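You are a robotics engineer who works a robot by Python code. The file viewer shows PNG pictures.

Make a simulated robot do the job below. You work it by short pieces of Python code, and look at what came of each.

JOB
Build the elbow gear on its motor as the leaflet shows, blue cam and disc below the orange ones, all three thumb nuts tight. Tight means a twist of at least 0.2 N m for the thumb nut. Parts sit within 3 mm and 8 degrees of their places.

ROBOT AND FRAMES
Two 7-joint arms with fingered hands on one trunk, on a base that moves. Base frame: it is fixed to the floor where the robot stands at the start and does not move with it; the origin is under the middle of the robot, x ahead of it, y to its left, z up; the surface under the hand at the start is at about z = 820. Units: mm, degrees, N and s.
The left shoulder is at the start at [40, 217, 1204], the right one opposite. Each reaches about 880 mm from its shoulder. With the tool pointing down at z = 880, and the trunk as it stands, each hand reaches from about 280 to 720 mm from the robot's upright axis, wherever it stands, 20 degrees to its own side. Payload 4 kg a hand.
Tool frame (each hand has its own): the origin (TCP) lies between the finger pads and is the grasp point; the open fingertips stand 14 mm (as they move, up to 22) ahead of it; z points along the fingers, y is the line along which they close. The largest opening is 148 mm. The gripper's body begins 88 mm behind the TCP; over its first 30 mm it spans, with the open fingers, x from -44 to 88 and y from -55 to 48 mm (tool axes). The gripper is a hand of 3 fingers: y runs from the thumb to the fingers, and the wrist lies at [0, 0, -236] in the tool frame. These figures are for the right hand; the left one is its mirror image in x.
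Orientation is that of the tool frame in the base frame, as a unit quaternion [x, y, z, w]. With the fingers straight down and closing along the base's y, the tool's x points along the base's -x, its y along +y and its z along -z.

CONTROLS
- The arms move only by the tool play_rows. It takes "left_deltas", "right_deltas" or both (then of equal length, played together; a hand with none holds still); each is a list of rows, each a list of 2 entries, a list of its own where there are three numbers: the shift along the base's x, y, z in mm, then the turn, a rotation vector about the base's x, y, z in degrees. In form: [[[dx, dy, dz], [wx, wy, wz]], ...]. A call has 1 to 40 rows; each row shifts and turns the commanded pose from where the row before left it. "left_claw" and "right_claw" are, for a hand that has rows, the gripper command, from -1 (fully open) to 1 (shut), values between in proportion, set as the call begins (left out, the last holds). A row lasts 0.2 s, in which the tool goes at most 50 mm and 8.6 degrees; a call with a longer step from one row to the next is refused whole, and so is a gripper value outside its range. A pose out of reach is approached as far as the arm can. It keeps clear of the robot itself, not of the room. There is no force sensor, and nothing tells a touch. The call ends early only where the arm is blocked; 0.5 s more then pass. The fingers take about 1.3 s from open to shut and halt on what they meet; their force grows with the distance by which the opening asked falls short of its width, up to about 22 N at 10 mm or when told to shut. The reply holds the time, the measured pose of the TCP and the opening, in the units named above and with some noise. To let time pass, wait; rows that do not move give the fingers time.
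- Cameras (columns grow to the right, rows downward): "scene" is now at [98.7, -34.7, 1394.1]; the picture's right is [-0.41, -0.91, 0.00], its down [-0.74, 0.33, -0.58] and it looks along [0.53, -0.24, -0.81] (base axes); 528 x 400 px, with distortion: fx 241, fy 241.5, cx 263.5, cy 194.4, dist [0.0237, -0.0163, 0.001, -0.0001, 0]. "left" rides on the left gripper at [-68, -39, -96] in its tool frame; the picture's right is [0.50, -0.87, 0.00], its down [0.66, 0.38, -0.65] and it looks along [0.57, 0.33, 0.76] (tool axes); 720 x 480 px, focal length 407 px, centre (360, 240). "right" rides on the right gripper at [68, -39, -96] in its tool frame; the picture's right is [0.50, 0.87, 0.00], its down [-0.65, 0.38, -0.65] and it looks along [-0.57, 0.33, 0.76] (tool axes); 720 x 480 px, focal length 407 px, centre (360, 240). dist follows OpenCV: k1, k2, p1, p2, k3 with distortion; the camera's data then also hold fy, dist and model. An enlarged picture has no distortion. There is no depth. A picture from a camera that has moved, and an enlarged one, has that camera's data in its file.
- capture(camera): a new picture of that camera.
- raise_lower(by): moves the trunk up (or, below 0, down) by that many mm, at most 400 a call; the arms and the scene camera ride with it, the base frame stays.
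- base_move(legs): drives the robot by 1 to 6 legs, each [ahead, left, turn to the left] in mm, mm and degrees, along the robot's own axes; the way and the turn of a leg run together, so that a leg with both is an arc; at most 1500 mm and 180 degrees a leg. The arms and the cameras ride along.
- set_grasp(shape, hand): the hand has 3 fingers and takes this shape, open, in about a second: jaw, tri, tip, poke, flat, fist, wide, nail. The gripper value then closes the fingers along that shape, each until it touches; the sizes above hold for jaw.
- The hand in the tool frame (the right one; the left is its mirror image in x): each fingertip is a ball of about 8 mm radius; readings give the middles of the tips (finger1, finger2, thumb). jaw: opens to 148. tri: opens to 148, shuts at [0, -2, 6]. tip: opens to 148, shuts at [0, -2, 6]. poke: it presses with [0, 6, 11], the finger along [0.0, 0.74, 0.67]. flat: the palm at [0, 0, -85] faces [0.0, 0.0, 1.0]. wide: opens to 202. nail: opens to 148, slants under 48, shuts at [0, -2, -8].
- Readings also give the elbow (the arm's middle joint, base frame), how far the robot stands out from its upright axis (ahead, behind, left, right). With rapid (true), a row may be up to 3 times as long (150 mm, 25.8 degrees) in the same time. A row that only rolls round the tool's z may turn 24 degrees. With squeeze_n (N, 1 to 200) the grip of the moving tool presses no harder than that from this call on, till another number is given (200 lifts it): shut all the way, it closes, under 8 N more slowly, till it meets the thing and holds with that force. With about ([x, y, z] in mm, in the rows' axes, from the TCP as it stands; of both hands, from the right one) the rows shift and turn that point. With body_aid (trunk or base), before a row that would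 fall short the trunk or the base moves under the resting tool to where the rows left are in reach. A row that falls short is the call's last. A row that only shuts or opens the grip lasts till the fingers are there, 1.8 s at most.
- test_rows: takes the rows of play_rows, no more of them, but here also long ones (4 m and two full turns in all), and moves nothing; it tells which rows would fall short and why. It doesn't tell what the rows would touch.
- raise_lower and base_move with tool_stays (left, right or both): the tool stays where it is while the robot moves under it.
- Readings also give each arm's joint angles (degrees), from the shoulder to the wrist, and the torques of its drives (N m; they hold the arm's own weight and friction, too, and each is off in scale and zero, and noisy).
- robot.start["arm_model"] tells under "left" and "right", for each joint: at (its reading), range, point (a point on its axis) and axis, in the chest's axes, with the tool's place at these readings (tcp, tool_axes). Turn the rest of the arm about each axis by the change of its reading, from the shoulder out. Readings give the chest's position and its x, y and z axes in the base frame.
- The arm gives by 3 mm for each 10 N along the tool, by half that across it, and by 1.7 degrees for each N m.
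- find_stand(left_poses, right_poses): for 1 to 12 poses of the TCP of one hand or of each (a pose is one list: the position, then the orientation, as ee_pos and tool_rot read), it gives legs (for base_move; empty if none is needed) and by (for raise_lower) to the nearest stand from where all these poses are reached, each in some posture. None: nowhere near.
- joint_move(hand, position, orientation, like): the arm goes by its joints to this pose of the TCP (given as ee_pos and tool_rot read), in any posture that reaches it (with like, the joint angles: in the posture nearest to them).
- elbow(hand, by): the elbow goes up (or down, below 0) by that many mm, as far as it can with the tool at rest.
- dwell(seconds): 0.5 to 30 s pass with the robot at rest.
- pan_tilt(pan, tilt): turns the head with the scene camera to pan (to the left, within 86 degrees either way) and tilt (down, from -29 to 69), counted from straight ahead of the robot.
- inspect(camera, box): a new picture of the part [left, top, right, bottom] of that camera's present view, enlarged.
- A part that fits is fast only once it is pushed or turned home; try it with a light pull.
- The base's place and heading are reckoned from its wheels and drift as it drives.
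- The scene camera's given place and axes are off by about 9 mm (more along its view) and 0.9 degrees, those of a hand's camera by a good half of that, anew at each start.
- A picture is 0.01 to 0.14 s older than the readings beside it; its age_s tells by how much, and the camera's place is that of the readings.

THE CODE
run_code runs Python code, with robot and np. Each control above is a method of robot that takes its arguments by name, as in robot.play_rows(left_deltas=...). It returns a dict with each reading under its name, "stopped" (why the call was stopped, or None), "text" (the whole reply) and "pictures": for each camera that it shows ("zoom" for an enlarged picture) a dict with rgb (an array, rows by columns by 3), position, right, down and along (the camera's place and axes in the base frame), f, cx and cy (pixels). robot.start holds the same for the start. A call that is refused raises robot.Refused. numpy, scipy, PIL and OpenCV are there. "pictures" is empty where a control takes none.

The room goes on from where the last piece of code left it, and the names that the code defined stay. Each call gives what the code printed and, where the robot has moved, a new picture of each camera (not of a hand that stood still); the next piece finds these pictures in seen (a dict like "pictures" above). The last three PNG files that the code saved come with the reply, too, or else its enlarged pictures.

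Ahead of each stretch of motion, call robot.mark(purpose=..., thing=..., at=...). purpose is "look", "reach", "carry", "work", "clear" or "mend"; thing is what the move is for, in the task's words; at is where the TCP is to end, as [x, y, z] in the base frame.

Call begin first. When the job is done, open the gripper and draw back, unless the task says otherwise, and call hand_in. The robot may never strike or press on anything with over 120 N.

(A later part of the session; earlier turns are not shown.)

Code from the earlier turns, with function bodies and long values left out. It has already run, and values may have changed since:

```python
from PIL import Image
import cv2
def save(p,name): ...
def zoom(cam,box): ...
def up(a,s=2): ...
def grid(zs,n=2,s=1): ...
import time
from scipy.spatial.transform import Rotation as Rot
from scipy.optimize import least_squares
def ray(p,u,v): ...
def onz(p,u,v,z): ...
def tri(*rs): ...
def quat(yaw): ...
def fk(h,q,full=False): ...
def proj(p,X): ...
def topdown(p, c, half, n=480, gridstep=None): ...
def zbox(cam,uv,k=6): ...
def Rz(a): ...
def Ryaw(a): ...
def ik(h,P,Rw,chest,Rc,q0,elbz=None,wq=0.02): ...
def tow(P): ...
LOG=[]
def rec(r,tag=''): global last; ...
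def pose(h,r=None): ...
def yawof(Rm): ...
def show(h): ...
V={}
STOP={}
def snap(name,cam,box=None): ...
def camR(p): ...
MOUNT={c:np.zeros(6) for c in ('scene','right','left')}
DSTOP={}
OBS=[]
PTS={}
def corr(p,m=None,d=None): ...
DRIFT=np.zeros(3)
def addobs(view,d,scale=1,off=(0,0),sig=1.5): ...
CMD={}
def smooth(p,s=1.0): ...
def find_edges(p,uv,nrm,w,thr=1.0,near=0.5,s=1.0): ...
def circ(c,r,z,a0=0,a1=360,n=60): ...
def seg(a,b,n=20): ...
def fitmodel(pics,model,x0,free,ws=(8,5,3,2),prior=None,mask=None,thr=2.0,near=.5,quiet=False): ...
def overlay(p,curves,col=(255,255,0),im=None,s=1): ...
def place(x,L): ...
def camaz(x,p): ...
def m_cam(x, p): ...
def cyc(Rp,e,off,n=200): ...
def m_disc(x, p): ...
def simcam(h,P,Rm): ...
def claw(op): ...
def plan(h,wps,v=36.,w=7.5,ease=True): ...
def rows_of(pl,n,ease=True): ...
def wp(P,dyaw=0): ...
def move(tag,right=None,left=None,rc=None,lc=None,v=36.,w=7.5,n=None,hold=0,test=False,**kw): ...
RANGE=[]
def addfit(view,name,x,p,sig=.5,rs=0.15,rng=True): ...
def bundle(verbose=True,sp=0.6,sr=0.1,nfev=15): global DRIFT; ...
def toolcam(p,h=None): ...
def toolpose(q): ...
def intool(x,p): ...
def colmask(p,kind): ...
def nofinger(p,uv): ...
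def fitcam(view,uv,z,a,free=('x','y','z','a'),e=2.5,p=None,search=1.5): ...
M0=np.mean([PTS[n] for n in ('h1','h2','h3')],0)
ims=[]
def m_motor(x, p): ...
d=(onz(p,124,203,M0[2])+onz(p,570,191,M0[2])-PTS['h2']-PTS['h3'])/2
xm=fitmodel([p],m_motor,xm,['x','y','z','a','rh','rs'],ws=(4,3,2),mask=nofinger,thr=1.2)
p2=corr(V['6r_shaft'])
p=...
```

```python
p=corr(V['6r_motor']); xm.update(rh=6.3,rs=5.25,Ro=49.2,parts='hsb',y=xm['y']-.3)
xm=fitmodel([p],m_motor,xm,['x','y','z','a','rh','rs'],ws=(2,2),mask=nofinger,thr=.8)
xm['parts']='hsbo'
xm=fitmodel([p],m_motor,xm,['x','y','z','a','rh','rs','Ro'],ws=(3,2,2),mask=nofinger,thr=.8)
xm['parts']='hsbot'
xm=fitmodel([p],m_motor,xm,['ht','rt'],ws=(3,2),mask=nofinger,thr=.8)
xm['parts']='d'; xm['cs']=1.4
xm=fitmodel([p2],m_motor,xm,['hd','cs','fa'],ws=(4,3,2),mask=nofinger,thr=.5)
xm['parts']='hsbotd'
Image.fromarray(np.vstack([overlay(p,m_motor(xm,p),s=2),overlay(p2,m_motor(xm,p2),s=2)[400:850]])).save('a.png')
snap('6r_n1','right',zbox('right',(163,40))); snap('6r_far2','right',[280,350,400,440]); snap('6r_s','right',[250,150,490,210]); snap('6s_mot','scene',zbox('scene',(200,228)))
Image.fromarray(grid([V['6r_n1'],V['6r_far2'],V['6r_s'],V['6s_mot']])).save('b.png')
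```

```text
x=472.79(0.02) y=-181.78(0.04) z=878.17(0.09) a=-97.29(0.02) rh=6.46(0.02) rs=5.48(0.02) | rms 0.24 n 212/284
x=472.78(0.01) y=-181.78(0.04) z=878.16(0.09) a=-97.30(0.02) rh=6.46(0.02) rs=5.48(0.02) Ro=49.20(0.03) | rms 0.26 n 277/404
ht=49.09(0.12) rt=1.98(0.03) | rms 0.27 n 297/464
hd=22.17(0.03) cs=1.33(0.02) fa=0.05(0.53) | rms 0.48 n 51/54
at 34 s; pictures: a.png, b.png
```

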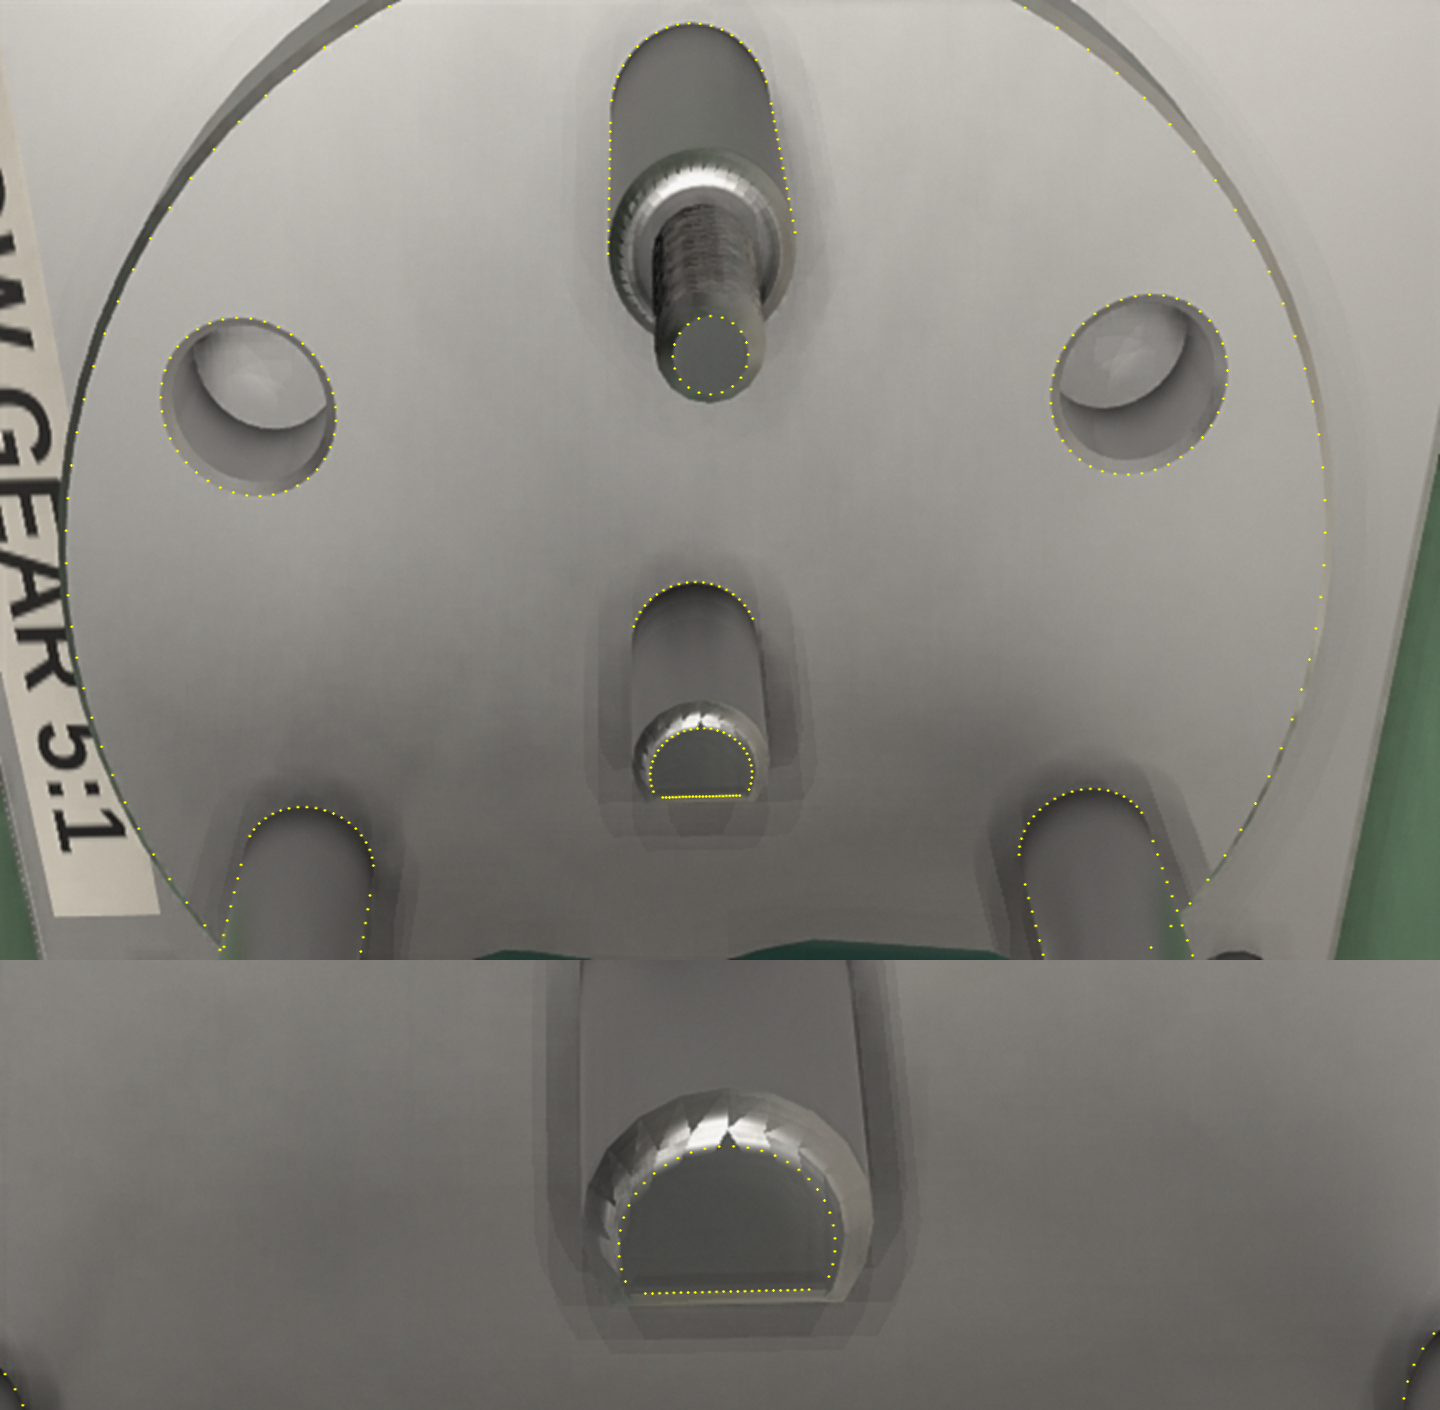

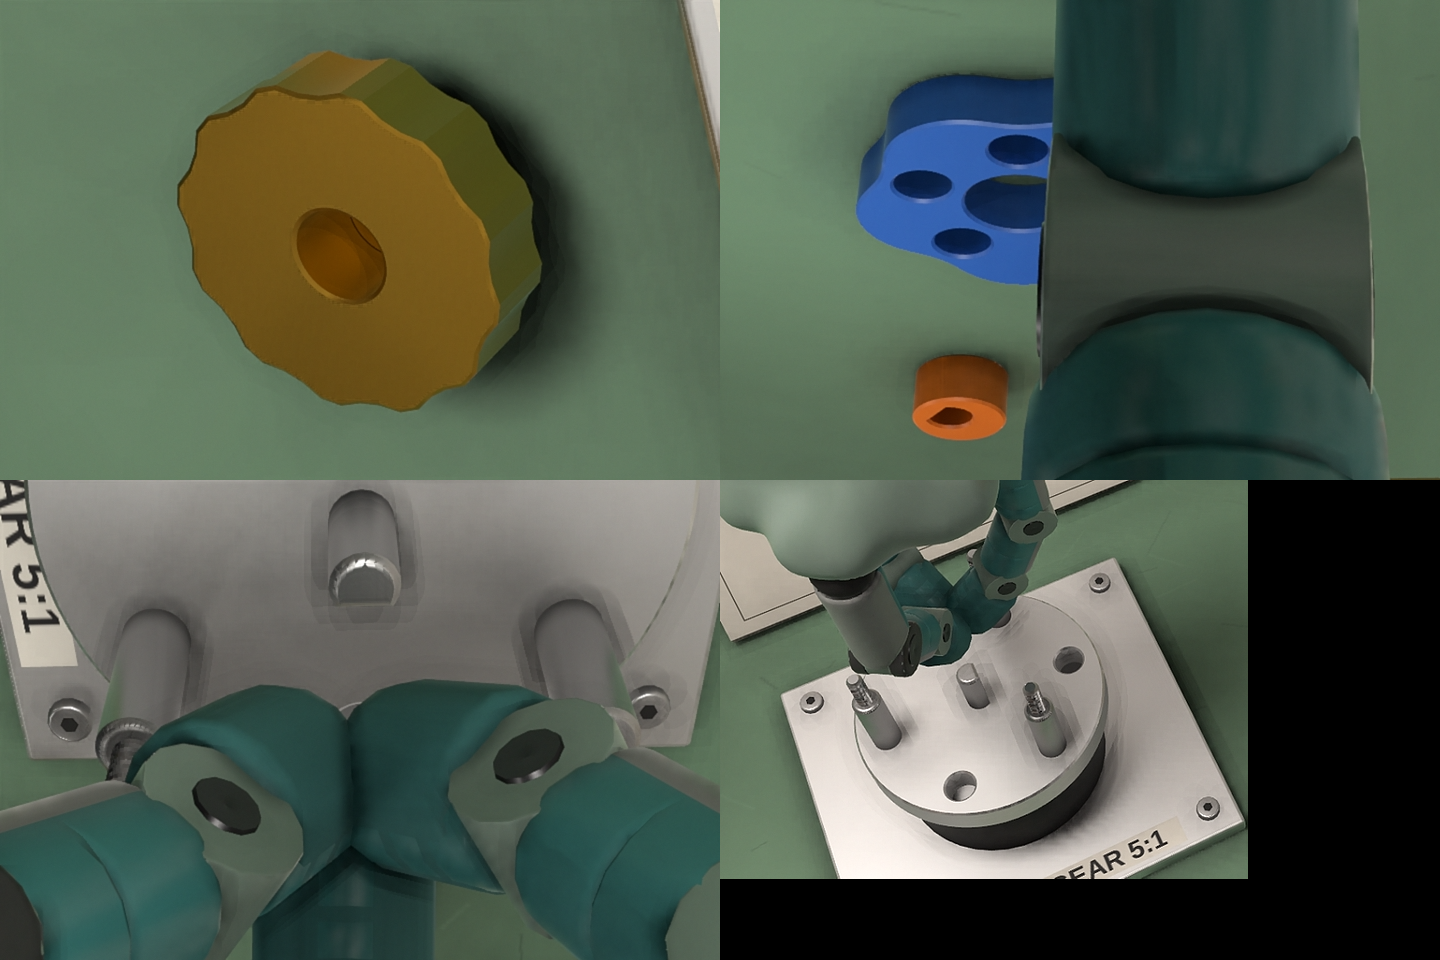

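```python
MOT=dict(Rp=38.,rh=6.47,rs=5.49,hs=35.,rt=2.,ht=49.,Ro=49.2,fa=0.,cs=1.35,hd=22.1,tx=0.,ty=0.)
def motorpts(x):
    L={}
    for k,(hn,sn) in enumerate((('h1','B'),('h3','A'),('h2','C'))):
        a=np.radians(120*k); L[hn]=[38*np.cos(a),38*np.sin(a),0]; a+=np.pi/3; L[sn]=[38*np.cos(a),38*np.sin(a),49]
    return {k:place(x,[np.array([v])])[0][0] for k,v in L.items()}
def addmotor(view,x,p,names=('h1','h2','h3','A','B','C'),sig=.7,rs=.3):
    for k,X in motorpts(x).items():
        if k in names: addfit(view,k,dict(zip('xyz',X)),p,sig=sig,rs=rs)
p=corr(V['6r_motor']); addmotor('6r_motor',xm,p)
addobs('6r_n1',dict(n1=(340,256)),sig=2); addobs('6r_far2',dict(ocam=(959,419)),off=(720,0)); addobs('6r_s',dict(s3=(69,724),s4=(648,712)),off=(0,480))
addobs('6r_far',dict(red=(1190,389)),off=(720,0),sig=3)
addobs('6s_mot',dict(s2=(811,700),s4=(1099,580),s3=(1207,806),h1=(1068,660),h2=(959,785),A=(857,681),C=(1031,687)),off=(720,480),sig=1)
addobs('6s_lost',dict(red=(339,277),lf=(212,461)),1.2,sig=1)
bundle(1); print({k:PTS[k] for k in ('bcam','bd','ocam','h1','A','red')})
def balls(p,P,Rm,tips,im=None,r=8,col=(255,255,0),s=1):
    im=up(p['rgb'],s) if im is None else im
    for T in tips:
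        X=P+Rm@np.array(T); uv=(proj(p,X)[0]+.5)*s-.5; d=(X-p['position'])@p['along']; cv2.circle(im,tuple(np.round(uv).astype(int).tolist()),int(round(r*p['f']/d*s)),col,1,cv2.LINE_AA)
    return im
ims=[]
for vr,vl in (('4r_cam','4l_cam'),('5r_cam','5l_cam')):
    x,p=fitcam(vr,(360,210) if vr[0]=='4' else (377,228),828.4,96); print(intool(x,p))
    P,Rm=toolpose(p); P=P+(PTS['bcam']-[x['x'],x['y'],x['z']])*([1,1,1] if vr[0]=='4' else [0,0,1]); tips=STOP[V[vr]['stop']]['right_fingertips']
    q=dict(V[vl]); q['stop']=V['3left']['stop']; q.update({k:V['3left'][k] for k in ('position','right','down','along')}); q=corr(q)
    im=balls(q,P,Rm,tips,s=2); x2=dict(x); x2.update(zip('xyz',PTS['bcam'])); x2['az0']=camaz(x2,q); overlay(q,m_cam(x2,q),im=im,s=2,col=(255,0,255)); ims.append(im[300:850,400:1100])
    ims.append(balls(p,*toolpose(p),tips))
Image.fromarray(grid(ims)).save('a.png')
```

```text
scene [  4.72  -7.12 -11.05   0.27   0.3    0.19] +- [1.08 1.58 1.81 0.11 0.11 0.1 ]
right [-1.12 -1.56 -1.25 -0.61  0.46 -0.4 ] +- [0.56 1.38 1.61 0.06 0.08 0.09]
left [ 0.07 -5.54 -5.21  0.14  0.05 -0.02] +- [0.74 1.41 1.66 0.09 0.11 0.1 ]
drift [0.21 0.33 0.03] rms 0.55 stop rms [0.27 0.39 0.28 0.04 0.03 0.03]
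  off 0scene lfTL [-1.04  4.99]
  off 6s_mot A [-2.5  -1.84]
{'bcam': array([ 493.85, -543.89,  828.15]), 'bd': array([ 384.26, -508.5 ,  828.29]), 'ocam': array([ 350.46, -604.85,  827.67]), 'h1': array([ 467.87, -218.87,  878.81]), 'A': array([ 477.32, -143.43,  927.6 ]), 'red': array([ 568.51, -603.6 ,  873.15])}
x=493.86(0.01) y=-543.91(0.05) z=828.18(0.08) a=95.76(0.32) | rms 0.34 n 222/245
[1.94 0.45 5.71]
x=491.42(0.02) y=-542.89(0.07) z=827.99(0.10) a=99.14(0.36) | rms 0.28 n 150/245
[1.09 2.44 5.98]
at 34 s; pictures: a.png
```

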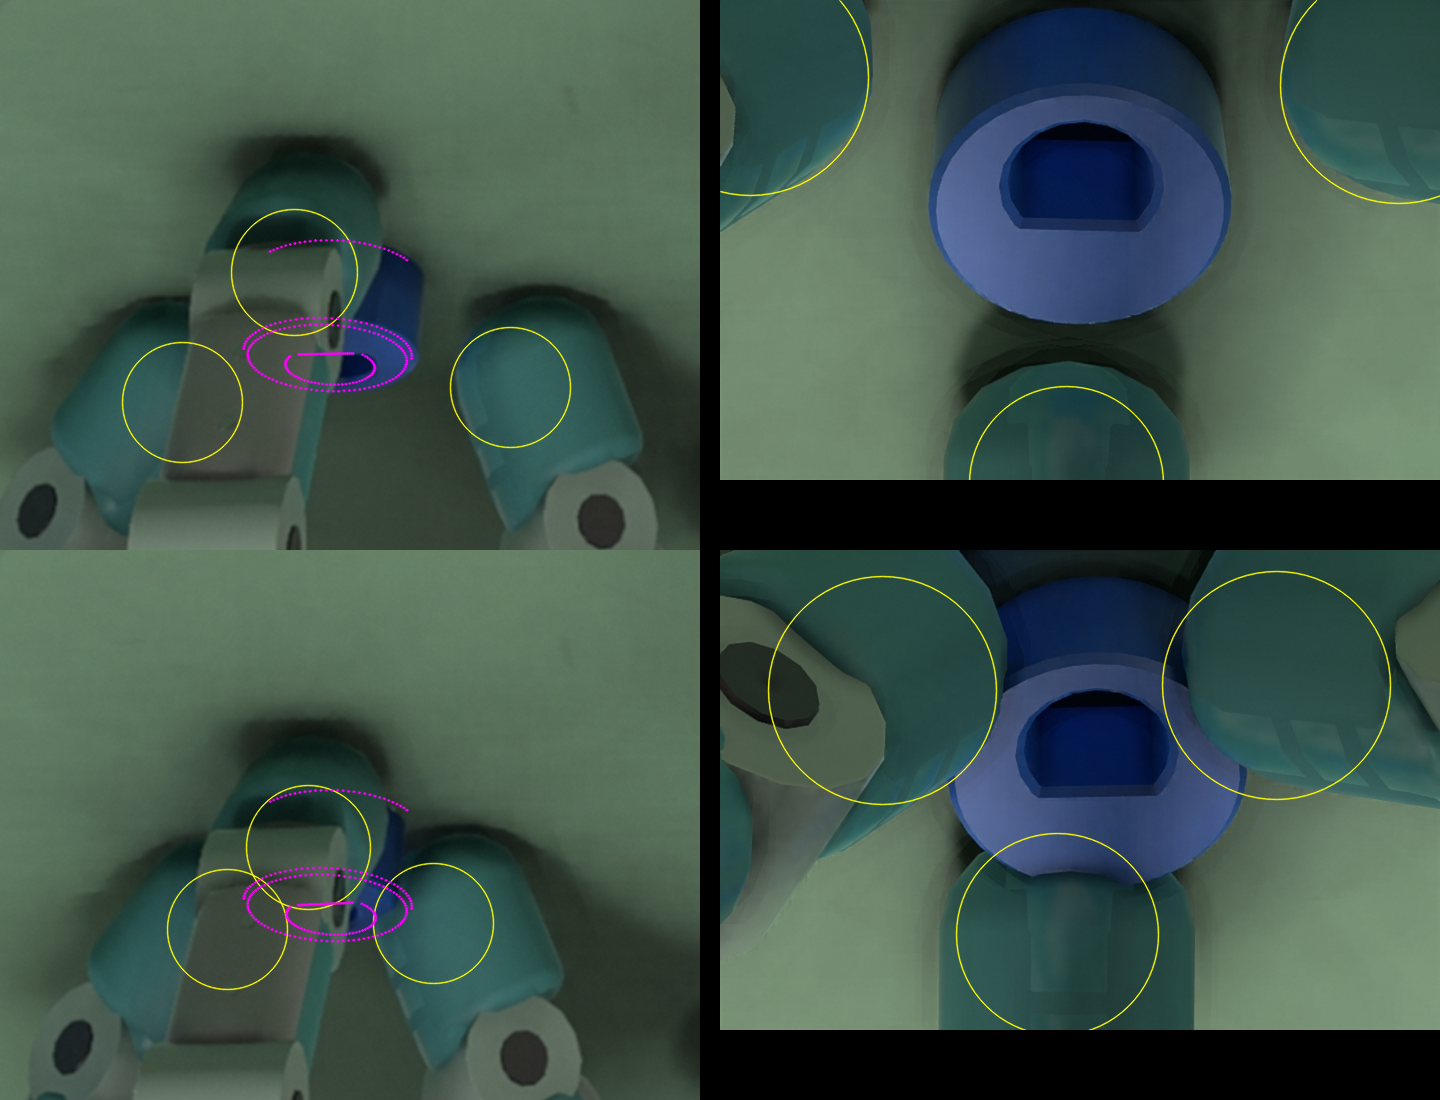

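```python
ZPRIOR={'bcam':(831.0,.3)}
import inspect as _i
_b=bundle
def bundle(verbose=True,sp=0.6,sr=0.1,nfev=15):
    global DRIFT
    names=sorted({o[1] for o in OBS})
    names=[n for n in names if len({(V[o[0]]['cam'],V[o[0]]['stop']) for o in OBS if o[1]==n})>1]
    for n in names:
        if n not in PTS: PTS[n]=tri(*[ray(corr(V[o[0]]),o[2],o[3]) for o in OBS if o[1]==n])[0]
    ob=[o for o in OBS if o[1] in names]; rg=[o for o in RANGE if o[1] in names]
    st=sorted({(V[o[0]]['cam'],V[o[0]]['stop']) for o in ob}); cams=['scene','right','left']
    byv={}
    for o in ob: byv.setdefault(o[0],[]).append(o)
    nd=len(DRIFTS); n1=18+3*nd
    x0=np.r_[np.concatenate([MOUNT[c] for c in cams]),np.concatenate([d[2] for d in DRIFTS]),np.concatenate([DSTOP.get(s,np.zeros(6)) for s in st]),np.concatenate([PTS[n] for n in names])]
    n0=n1+6*len(st)
    sig=np.r_[[4,4,7,.55,.55,.55],[2.5,2.5,4,.33,.33,.33]*2,[3,3,.4]*nd,np.tile([sp]*3+[sr]*3,len(st))]
    idx={v:[names.index(o[1]) for o in os_] for v,os_ in byv.items()}
    tgt={v:(np.array([o[2:4] for o in os_]),np.array([o[4] for o in os_])[:,None]) for v,os_ in byv.items()}
    lite={v:{k:a for k,a in V[v].items() if k!='rgb' and k[0]!='_'} for v in byv}
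    def setd(x):
        for k in range(nd): DRIFTS[k][2]=x[18+3*k:21+3*k].copy()
    def fv(v,x):
        setd(x); X=x[n0:].reshape(-1,3); p=lite[v]; i=cams.index(p['cam']); j=st.index((p['cam'],p['stop']))
        q=corr(p,x[6*i:6*i+6],x[n1+6*j:n1+6+6*j])
        e=((proj(q,X[idx[v]])-tgt[v][0])/tgt[v][1]).ravel()
        e=np.r_[e,[(np.linalg.norm(X[names.index(o[1])]-q['position'])-o[2])/o[3] for o in rg if o[0]==v]]
        return e/(1+(e/3)**2)**.25
    zi=[n0+3*names.index(n)+2 for n in ZPRIOR]; zm=np.array([a[0] for a in ZPRIOR.values()]); zs=np.array([a[1] for a in ZPRIOR.values()])
    def f(x): return np.r_[np.concatenate([fv(v,x) for v in byv]),(x[zi]-zm)/zs,x[:n0]/sig]
    def J(x):
        B=[]
        for v in byv:
            p=lite[v]; i=cams.index(p['cam']); j=st.index((p['cam'],p['stop'])); e0=fv(v,x); b=np.zeros((len(e0),len(x)))
            dd=[18+3*k+c for k in range(nd) for c in range(3) if DRIFTS[k][0]<=p['stop']<=DRIFTS[k][1]]
            for k in [*range(6*i,6*i+6),*dd,*range(n1+6*j,n1+6+6*j),*[n0+3*a+c for a in idx[v] for c in range(3)]]:
                y=x.copy(); y[k]+=1e-5; b[:,k]=(fv(v,y)-e0)/1e-5
            B.append(b)
        I=np.eye(len(x)); return np.vstack(B+[I[zi]/zs[:,None],I[:n0]/sig[:,None]])
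    s=least_squares(f,x0,J,x_scale='jac',max_nfev=nfev); x=s.x; e=f(x); setd(x)
    for i,c in enumerate(cams): MOUNT[c]=x[6*i:6*i+6]
    for j,k in enumerate(st): DSTOP[k]=x[n1+6*j:n1+6+6*j]
    for n,X in zip(names,x[n0:].reshape(-1,3)): PTS[n]=X
    sd=np.sqrt(np.diag(np.linalg.inv(s.jac.T@s.jac)))
    if verbose:
        for i,c in enumerate(cams): print(c,MOUNT[c],'+-',sd[6*i:6*i+6])
        print('drift',DRIFTS,'rms',np.sqrt(np.mean(e[:-n0]**2)).round(2),'stop rms',np.sqrt(np.mean(x[n1:n0].reshape(-1,6)**2,0)))
        for v in byv:
            ee=fv(v,x); m=2*len(byv[v])
            for o,a in zip(byv[v],ee[:m].reshape(-1,2)):
                if np.hypot(*a)>3: print('  off',v,o[1],a)
            if len(ee)>m and np.abs(ee[m:]).max()>2: print('  range off',v,ee[m:])
        if verbose>1:
            for k,n in enumerate(names): print(n,PTS[n],'+-',sd[n0+3*k:n0+3*k+3])
DRIFTS=[[0,0,DRIFT.copy()]]
def corr(p,m=None,d=None):
    m=MOUNT[p['cam']] if m is None else m
    if d is None: d=DSTOP.get((p['cam'],p['stop']),np.zeros(6))
    R_=camR(p); U,_,Vt=np.linalg.svd(R_); R_=U@Vt
    pos=p['position']+R_@m[:3]+d[:3]
    R_=Rot.from_rotvec(np.radians(d[3:])).as_matrix()@R_@Rot.from_rotvec(np.radians(m[3:])).as_matrix()
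    for a,b,g in DRIFTS:
        if a<=p['stop']<=b: pos=Rz(g[2])@pos+np.r_[g[:2],0]; R_=Rz(g[2])@R_
    q=dict(p); q.update(position=pos,right=R_[:,0],down=R_[:,1],along=R_[:,2]); return q
OBS[:]=[o for o in OBS if not(o[0]=='0scene' and o[1]=='lfTL')]
bundle(); print({k:PTS[k] for k in ('bcam','bd','ocam','h1','A','red')})
# cam on its rim
def m_rim(x,p):
    u=np.array([np.cos(np.radians(x['b'])),np.sin(np.radians(x['b'])),0]); v=np.array([-u[1],u[0],0]); C=np.array([x['x'],x['y'],x['z']]); t=np.radians(np.arange(0,360,8))
    sg=np.sign(u@(p['position']-C)); L=[]
    ring=lambda r,o,t:C+o*u+r*(np.cos(t)[:,None]*v+np.sin(t)[:,None]*[0,0,1])
    d=p['position']-C; t0=np.arctan2(d[2],d@v)
    L=[ring(10.7,sg*5.2,t),ring(11,-sg*4.9,t0+np.radians(np.arange(-80,81,8)))]
    for s_ in (-1,1): L.append(seg(ring(11,-4.5,np.array([t0+s_*np.pi/2]))[0],ring(11,4.5,np.array([t0+s_*np.pi/2]))[0],8))
    return L
p=corr(V['6s_lost']); X=onz(p,326/1.2,220/1.2,831); xr=dict(x=X[0],y=X[1],z=831,b=110.)
xr=fitmodel([p],m_rim,xr,['x','y','b'],ws=(4,3,2,2))
Image.fromarray(overlay(p,m_rim(xr,p),s=6)[900:1300,1400:1900]).save('a.png')
p=corr(V['2right'])
for uv in [(449,435),(453,475)]:
    o,d=ray(p,*uv); d=d[:2]/np.linalg.norm(d[:2]); n=np.array([d[1],-d[0]]); print('tangent normal az',np.degrees(np.arctan2(n[1],n[0])),'dist from axis',n@(o[:2]-[71,-101]))
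for uv in [(636,238),(402,478)]: print('table edge',onz(p,*uv,820))
p=corr(V['6right'])
for uv in [(106,145),(60,260)]:
    o,d=ray(p,*uv); d=d[:2]/np.linalg.norm(d[:2]); n=np.array([-d[1],d[0]]); print('tangent normal az',np.degrees(np.arctan2(n[1],n[0])),'dist from axis',n@(o[:2]-[71,-101]))
```

```text
scene [  4.78  -8.44 -13.27   0.3    0.3    0.19] +- [1.08 1.18 0.8  0.11 0.11 0.1 ]
right [-1.1   0.23 -3.32 -0.61  0.45 -0.4 ] +- [0.56 0.41 0.45 0.06 0.08 0.09]
left [ 0.05 -3.88 -7.24  0.13  0.06 -0.02] +- [0.74 0.7  0.73 0.09 0.11 0.1 ]
drift [[0, 0, array([0.2 , 0.32, 0.03])]] rms 0.47 stop rms [0.26 0.39 0.28 0.04 0.03 0.03]
  off 6s_mot A [-2.51 -1.86]
{'bcam': array([ 493.84, -543.9 ,  830.94]), 'bd': array([ 384.25, -508.5 ,  831.06]), 'ocam': array([ 350.45, -604.82,  830.46]), 'h1': array([ 467.86, -218.88,  881.54]), 'A': array([ 477.31, -143.45,  930.31]), 'red': array([ 568.48, -603.6 ,  875.96])}
x=639.13(0.34) y=-663.16(0.42) b=125.01(3.06) | rms 0.66 n 55/82
tangent normal az 19.999807220303357 dist from axis 226.12522920171864
tangent normal az 19.690228848378865 dist from axis 229.54034116293494
table edge [ 268.23 -448.44  820.  ]
table edge [340.44  58.26 820.  ]
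tangent normal az -60.22670217988111 dist from axis 203.7543879628759
tangent normal az -54.84509958266682 dist from axis 236.0069029403445
at 34 s; pictures: a.png
```

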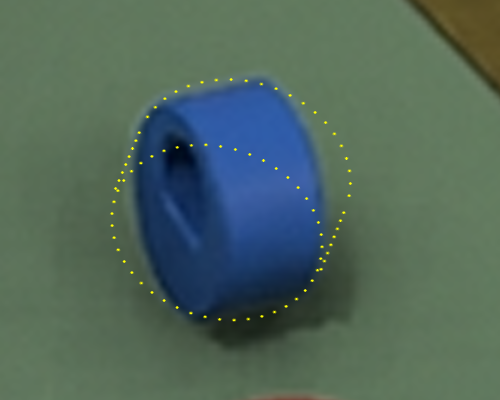

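```python
p=corr(V['6s_lost']); xr=dict(x=X[0],y=X[1],z=831,b=66.)
xr=fitmodel([p],m_rim,xr,['x','y','b'],ws=(3,2,2))
Image.fromarray(overlay(p,m_rim(xr,p),s=6)[900:1300,1400:1900]).save('a.png')
robot.mark(purpose='mend',thing='blue cam',at=[630,-680,900])
before={h:pose(h) for h in CMD}
r=rec(robot.base_move(legs=[[26,-86,2.6]],tool_stays='left'),'base2'); print(r['text'])
```

```text
x=639.17(0.17) y=-662.94(0.15) b=74.67(0.95) | rms 0.41 n 80/82
clock: 36.3
left_ee_pos: [559.8, 51.5, 1001.6]
left_tool_rot: [0.88, -0.475, -0.001, 0.002]
left_opening: 148.0
left_shape: jaw
left_fingertips: [[-71.0, 40.5, 5.9], [70.9, 41.0, 5.6], [-0.3, -82.4, 5.9]]
left_joint angles: [91.8, 58.6, -85.6, 114.5, -125.5, 116.4, 57.8]
left_joint torques: [14.17, 0.74, 7.11, 0.04, -0.07, -0.03, -0.06]
left_elbow: [406.9, 287.0, 1212.5]
right_ee_pos: [485.0, -252.6, 958.5]
right_tool_rot: [0.893, 0.45, 0.001, 0.0]
right_opening: 0.0
right_shape: jaw
right_fingertips: [[5.6, 4.6, 6.5], [-5.8, 4.5, 6.6], [0.4, -5.8, 7.6]]
right_joint angles: [95.6, 16.1, -98.5, 112.6, -117.9, 98.0, -84.7]
right_joint torques: [20.06, -0.22, 4.34, 0.19, 0.0, -0.02, -0.03]
right_elbow: [441.1, -526.2, 1237.2]
trunk travel left (down, up): [-376.0, 130.0]
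robot x, y, heading: [83.2, -189.6, -7.3]
stands out: [515.0, 276.0, 582.0, 347.0]
chest position: [90.9, -189.0, 1204.3]
chest axes: [[0.9918, -0.1277, -0.0048], [0.1277, 0.9918, -0.0004], [0.0048, -0.0002, 1.0]]
head pan, tilt: [-24.3, 54.2]
at 36 s; pictures: scene, right, a.png
```

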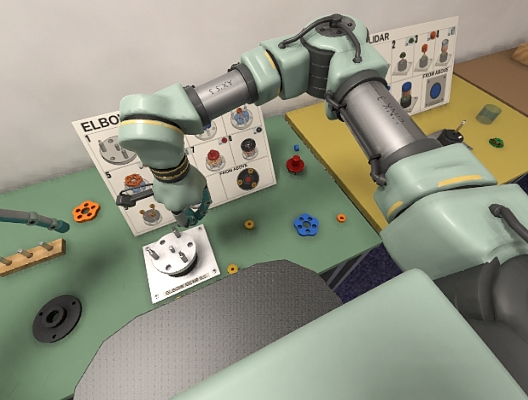

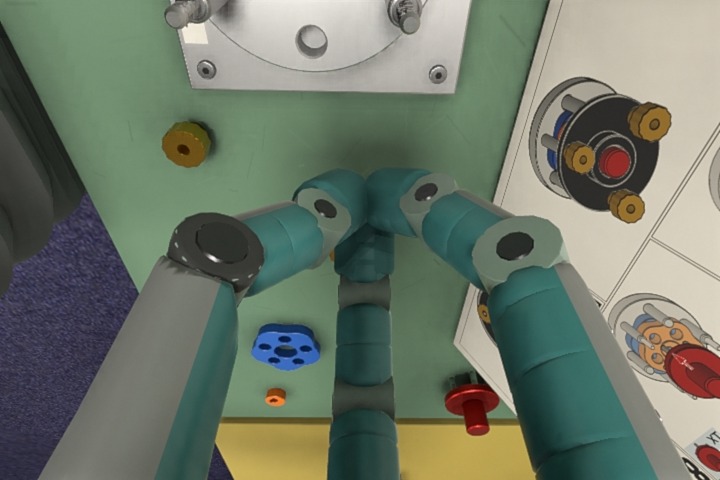

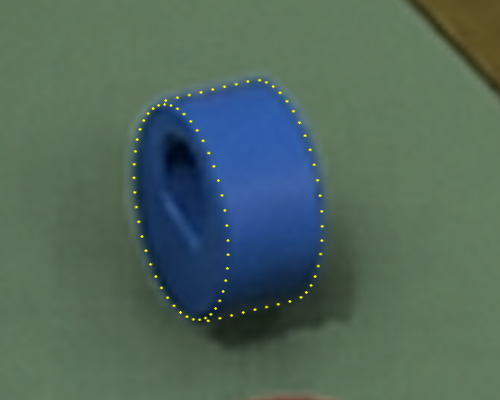

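```python
print(len(LOG)-1); DRIFTS.append([0,len(LOG)-2,np.zeros(3)])
CMD['right']=[np.array([485.3,-252.9,958.2]),Ryaw(yawof(pose('right')[1]))]
snap('7right','right');snap('7scene','scene');snap('7left','left')
snap('7r_plate','right',[150,0,480,175]); snap('7r_disc','right',[230,315,380,415]); snap('7r_red','right',zbox('right',(472,400))); snap('7s_motor','scene',[135,222,245,305]); snap('7s_right','scene',[275,135,385,240])
snap('7l_motor','left',[165,290,345,410])
def preview(view,names):
    p=corr(V[view]); im=p['rgb'].copy(); out={}
    for n in names:
        u,v=proj(p,PTS[n])[0]; cv2.drawMarker(im,(int(round(u)),int(round(v))),(255,0,255),cv2.MARKER_CROSS,7,1); out[n]=(round(u),round(v))
    print(view,out); return im
Image.fromarray(grid([preview('7r_plate',['s3','s4','h1','n2','B','C']),preview('7r_disc',['bd','ocam']),preview('7r_red',['red','lf']),preview('7l_motor',['A','B','C','h2','h3','n2','n3']),preview('7s_motor',['A','B','C','h1','h2','h3','s1','s2','n2']),preview('7s_right',['bd','ocam','red'])])).save('a.png')
```

```text
8
7r_plate {'s3': (125, 157), 's4': (633, 168), 'h1': (356, 95), 'n2': (76, 331), 'B': (573, 58), 'C': (55, 46)}
7r_disc {'bd': (270, 185), 'ocam': (221, 419)}
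7r_red {'red': (406, 441), 'lf': (255, -89)}
7l_motor {'A': (291, 313), 'B': (448, 472), 'C': (135, 442), 'h2': (190, 145), 'h3': (492, 179), 'n2': (74, 287), 'n3': (400, 458)}
7s_motor {'A': (68, 128), 'B': (182, 19), 'C': (215, 141), 'h1': (265, 107), 'h2': (162, 216), 'h3': (134, 96), 's1': (105, 353), 's2': (61, 125), 'n2': (470, 225)}
7s_right {'bd': (176, 338), 'ocam': (309, 312), 'red': (137, 85)}
at 40 s; pictures: a.png
```

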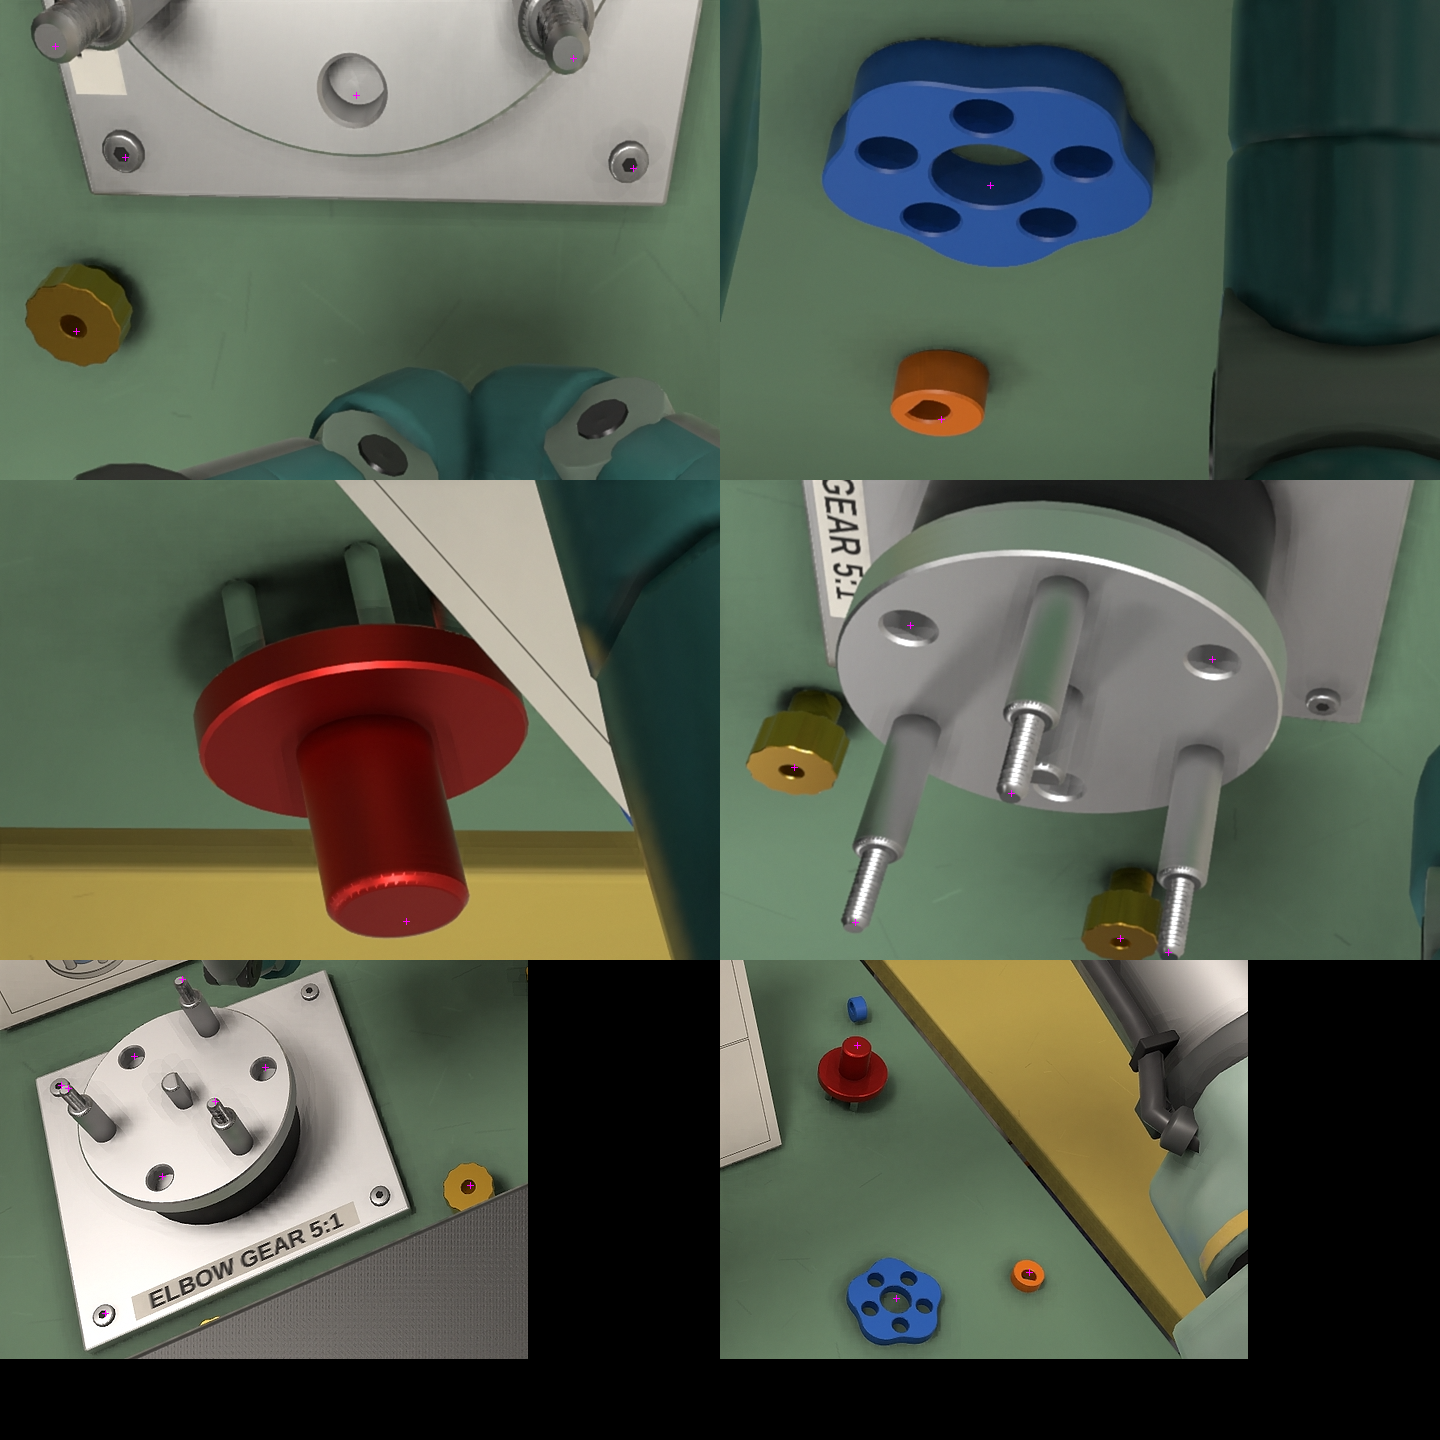

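```python
addobs('7r_plate',dict(s3=(121,153),s4=(629,164),h1=(353,90),n2=(73,326),B=(568,53),C=(50,40)))
addobs('7r_disc',dict(bd=(987,175),ocam=(938,412)),off=(720,0)); addobs('7r_red',dict(red=(398,910)),off=(0,480),sig=3)
addobs('7l_motor',dict(A=(1010,796),C=(853,927),h2=(909,627),h3=(1212,661),n2=(793,770),n3=(1119,941),s4=(1322,706)),off=(720,480))
addobs('7s_motor',dict(B=(180,981),C=(213,1103),h1=(262,1068),h2=(160,1177),h3=(131,1057),s1=(102,1314),s3=(379,1195),s4=(309,990),n2=(468,1186)),off=(0,960),sig=1)
addobs('7s_right',dict(bd=(896,1299),ocam=(1028,1273),red=(856,1046),lf=(781,1145)),off=(720,960),sig=1)
bundle(); print({k:PTS[k] for k in ('bd','ocam','h1','red','lf')})
def fingerjoint(view,uv,az,off):
    q=toolcam(V[view]); o,d=ray(q,*uv); n=np.array([np.sin(np.radians(az)),-np.cos(np.radians(az)),0]); t=(off-o@n)/(d@n); X=o+t*d
    return np.array([X[:2]@[np.cos(np.radians(az)),np.sin(np.radians(az))],X[2]])
print('open',fingerjoint('2right',(672,104),30,9),fingerjoint('2right',(707,218),30,11))
print('36',fingerjoint('3right',(493,163),30,9),fingerjoint('3right',(600,223),30,11))
print('0',fingerjoint('7right',(426,191),30,9),fingerjoint('7right',(515,246),30,11))
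snap('7s_lost','scene',zbox('scene',(297,150))); p=corr(V['7s_lost']); xr=fitmodel([p],m_rim,xr,['x','y','b'],ws=(4,3,2,2))
def faceview(p,xr,sg,half=14,n=420):
    u=np.array([np.cos(np.radians(xr['b'])),np.sin(np.radians(xr['b'])),0]); v=np.array([u[1],-u[0],0]); g=(np.arange(n)+.5)/n*2*half-half
    A,B=np.meshgrid(g,-g); X=np.array([xr['x'],xr['y'],xr['z']])+sg*5.5*u+A.ravel()[:,None]*v+B.ravel()[:,None]*[0,0,1]
    uv=proj(p,X).reshape(n,n,2).astype(np.float32); return cv2.remap(p['rgb'],uv[...,0],uv[...,1],cv2.INTER_CUBIC)
Image.fromarray(grid([faceview(corr(V['6s_lost']),xr,1),faceview(p,xr,1)])).save('a.png')
```

```text
scene [  4.63  -8.46 -13.25   0.3    0.33   0.21] +- [0.99 1.07 0.75 0.1  0.1  0.09]
right [-0.98  0.24 -3.46 -0.64  0.44 -0.38] +- [0.48 0.39 0.42 0.05 0.07 0.08]
left [ 0.01 -3.87 -7.05  0.16  0.05  0.01] +- [0.71 0.64 0.67 0.08 0.1  0.09]
drift [[0, 0, array([0.25, 0.37, 0.03])], [0, 7, array([-0.22,  0.59, -0.02])]] rms 0.46 stop rms [0.24 0.35 0.3  0.05 0.03 0.03]
  off 6s_mot A [-2.53 -1.85]
{'bd': array([ 383.76, -508.01,  830.91]), 'ocam': array([ 349.9 , -604.26,  830.58]), 'h1': array([ 467.6 , -218.42,  881.67]), 'red': array([ 567.83, -603.22,  876.06]), 'lf': array([ 547.47, -519.52,  825.92])}
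open [ 78.18 -18.11] [ 66.41 -50.43]
36 [ 42.35 -11.7 ] [ 53.83 -44.02]
0 [ 24.68 -11.09] [ 39.53 -42.22]
x=638.21(0.17) y=-662.70(0.14) b=75.06(0.88) | rms 0.44 n 81/82
at 42 s; pictures: a.png
```

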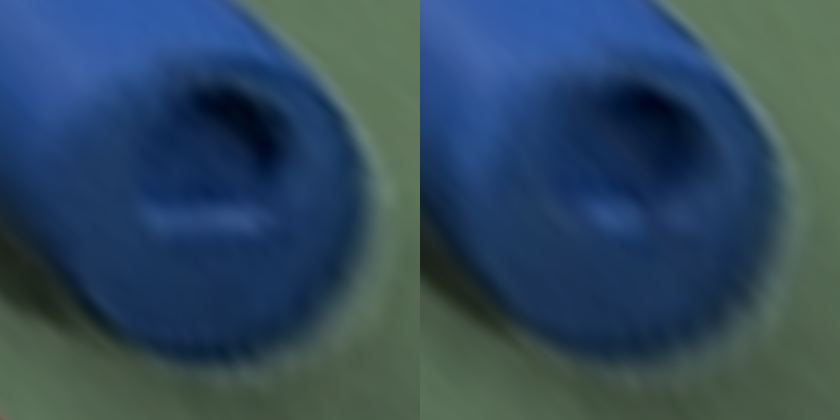

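```python
ub=np.array([np.cos(np.radians(75)),np.sin(np.radians(75)),0]); Cr=np.array([638.3,-662.7,831.])
ya=98.; tipd=lambda r,az:r*np.array([np.cos(np.radians(az)),np.sin(np.radians(az)),0])
T0=Cr-17.5*ub-tipd(28,ya+150); T0[2]=885; print(T0)
dy=ya-(yawof(CMD['right'][1])%360)
path=[wp([520,-560,950],dy*.8),wp([590,-615,925],dy*.2),wp(T0)]
move('t',right=path+[wp([T0[0],T0[1]+15,833])],test=True,w=8)
robot.mark(purpose='mend',thing='blue cam',at=list(T0))
r=move('to lost cam',right=path,w=8,rc=claw(40))
snap('8right','right'); uv=proj(corr(V['8right']),Cr)[0]; snap('8r_cam','right',zbox('right',uv,5)); p=corr(V['8r_cam'])
Image.fromarray(overlay(p,m_rim(xr,p))).save('a.png')
```

```text
[ 644.26 -653.64  885.  ]
22 every row is in reach
right fingertips at the last pose, as now bent (base frame): [[641.0, -645.0, 826.0], [640.0, -633.0, 826.0], [650.0, -638.0, 826.0]]
right [ 643.1 -652.9  886.4] yaw 97.87 z axis [-0.15 -0.17] open 41.0 q [82.7, 40.2, -91.7, 54.7, -120.8, 97.8, -30.5] elbow [362.5, -657.2, 1167.2] t 49.7
   cmd [ 644.26 -653.64  885.  ] yaw 98.00 err [-1.16  0.74  1.4 ] tips [[24.7, 14.3, 5.9], [-23.8, 14.4, 6.3], [0.3, -27.8, 5.5]]
["right joints allow a turn about the tool's z of: [220.0, -140.0]"]
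at 50 s; pictures: scene, right, a.png
```

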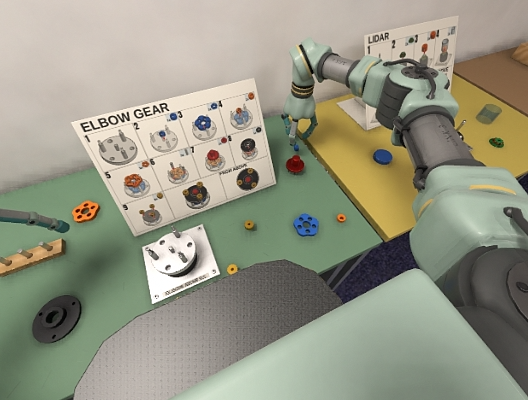

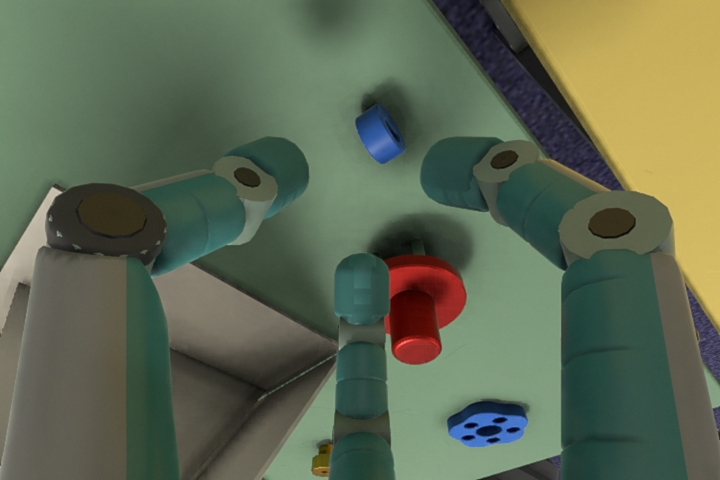

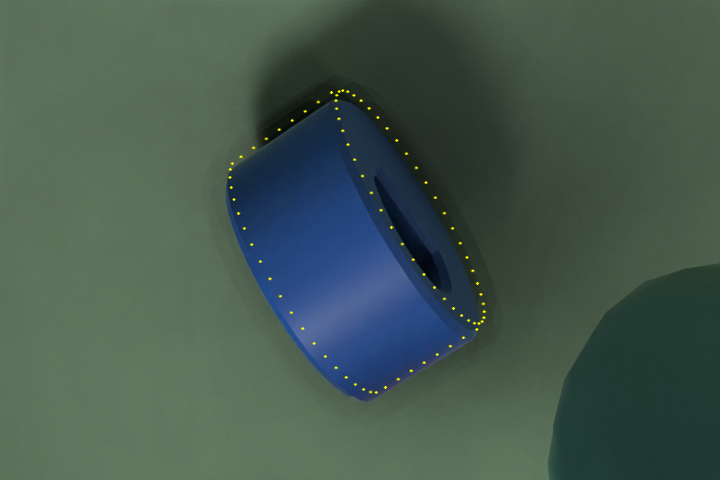

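```python
snap('8r_red','right',[340,225,510,375])
xr=fitmodel([p],m_rim,xr,['x','y','b'],ws=(12,8,4,3,2)); Pt,Rt=toolpose(p); print(Pt)
Cr=np.array([xr['x'],xr['y'],831.]); T1=Cr-17.5*ub-tipd(28.4,ya+150)+(CMD['right'][0]-Pt); T1[2]=844.5; print(T1)
robot.mark(purpose='mend',thing='blue cam',at=list(T1+17*ub+[0,0,5]))
r=move('behind cam',right=[wp(T1)],v=16)
r=move('nudge',right=[wp(T1+4*ub),wp(T1+17*ub+[0,0,5])],v=3.2,hold=1)
```

```text
x=638.01(0.03) y=-661.99(0.03) b=74.65(0.19) | rms 0.57 n 60/82
[ 643.29 -654.46  885.54]
[ 645.09 -651.75  844.5 ]
right [ 643.6 -650.6  846.1] yaw 97.87 z axis [-0.15 -0.17] open 41.0 q [78.4, 38.3, -90.8, 51.1, -120.2, 93.3, -30.0] elbow [368.2, -648.4, 1143.8] t 50.9
   cmd [ 645.09 -651.75  844.5 ] yaw 98.00 err [-1.49  1.15  1.6 ] tips [[24.7, 14.3, 5.9], [-23.8, 14.4, 6.3], [0.3, -27.8, 5.5]]
["right joints allow a turn about the tool's z of: [220.0, -140.0]"]
right [ 650.5 -635.3  851. ] yaw 97.87 z axis [-0.15 -0.17] open 41.0 q [79.0, 37.3, -91.0, 52.7, -120.7, 94.0, -27.7] elbow [369.5, -642.3, 1145.4] t 52.9
   cmd [ 649.49 -635.33  849.5 ] yaw 98.00 err [1.01 0.03 1.5 ] tips [[24.7, 14.3, 5.9], [-23.8, 14.4, 6.3], [0.3, -27.8, 5.5]]
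["right joints allow a turn about the tool's z of: [210.0, -140.0]"]
at 53 s; pictures: scene, right, 159_zoom.png
```

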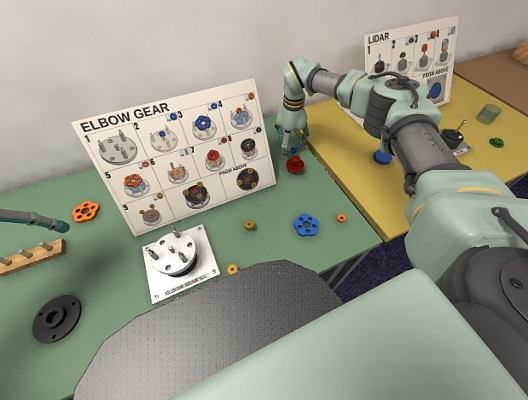

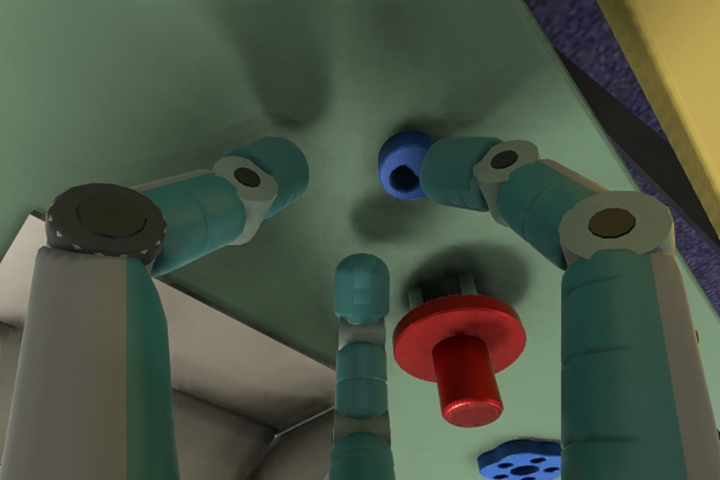

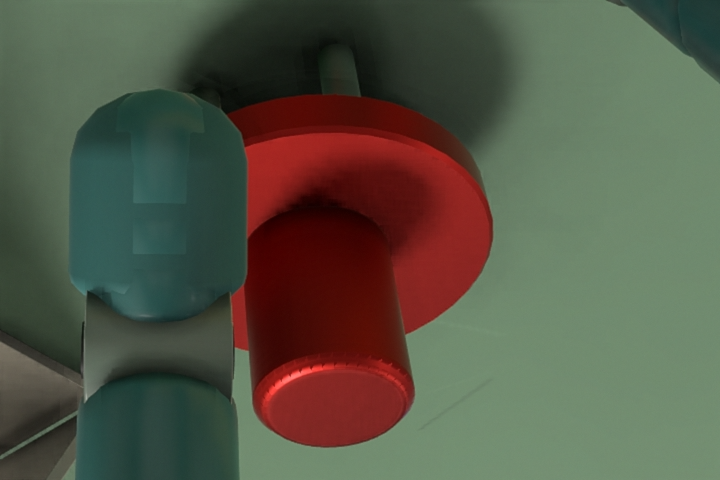

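```python
snap('9r_cam','right',zbox('right',(408,165),5)); snap('9r_red','right',[375,255,555,435]); snap('9s_cam','scene',zbox('scene',(297,150)))
x,p=fitcam('9r_cam',(362,280),831,255,free=('x','y','z','a','tx','ty')); print(intool(x,p),toolpose(p)[0])
Image.fromarray(grid([overlay(p,m_cam(x,p)),V['9r_red'],V['9s_cam']])).save('a.png')
```

```text
x=639.31(0.09) y=-650.11(0.09) z=831.43(0.22) a=267.36(0.54) tx=1.12(0.26) ty=-0.99(0.19) | rms 0.55 n 145/245
[14.02 11.69 18.56] [ 649.02 -634.53  849.9 ]
at 53 s; pictures: a.png
```

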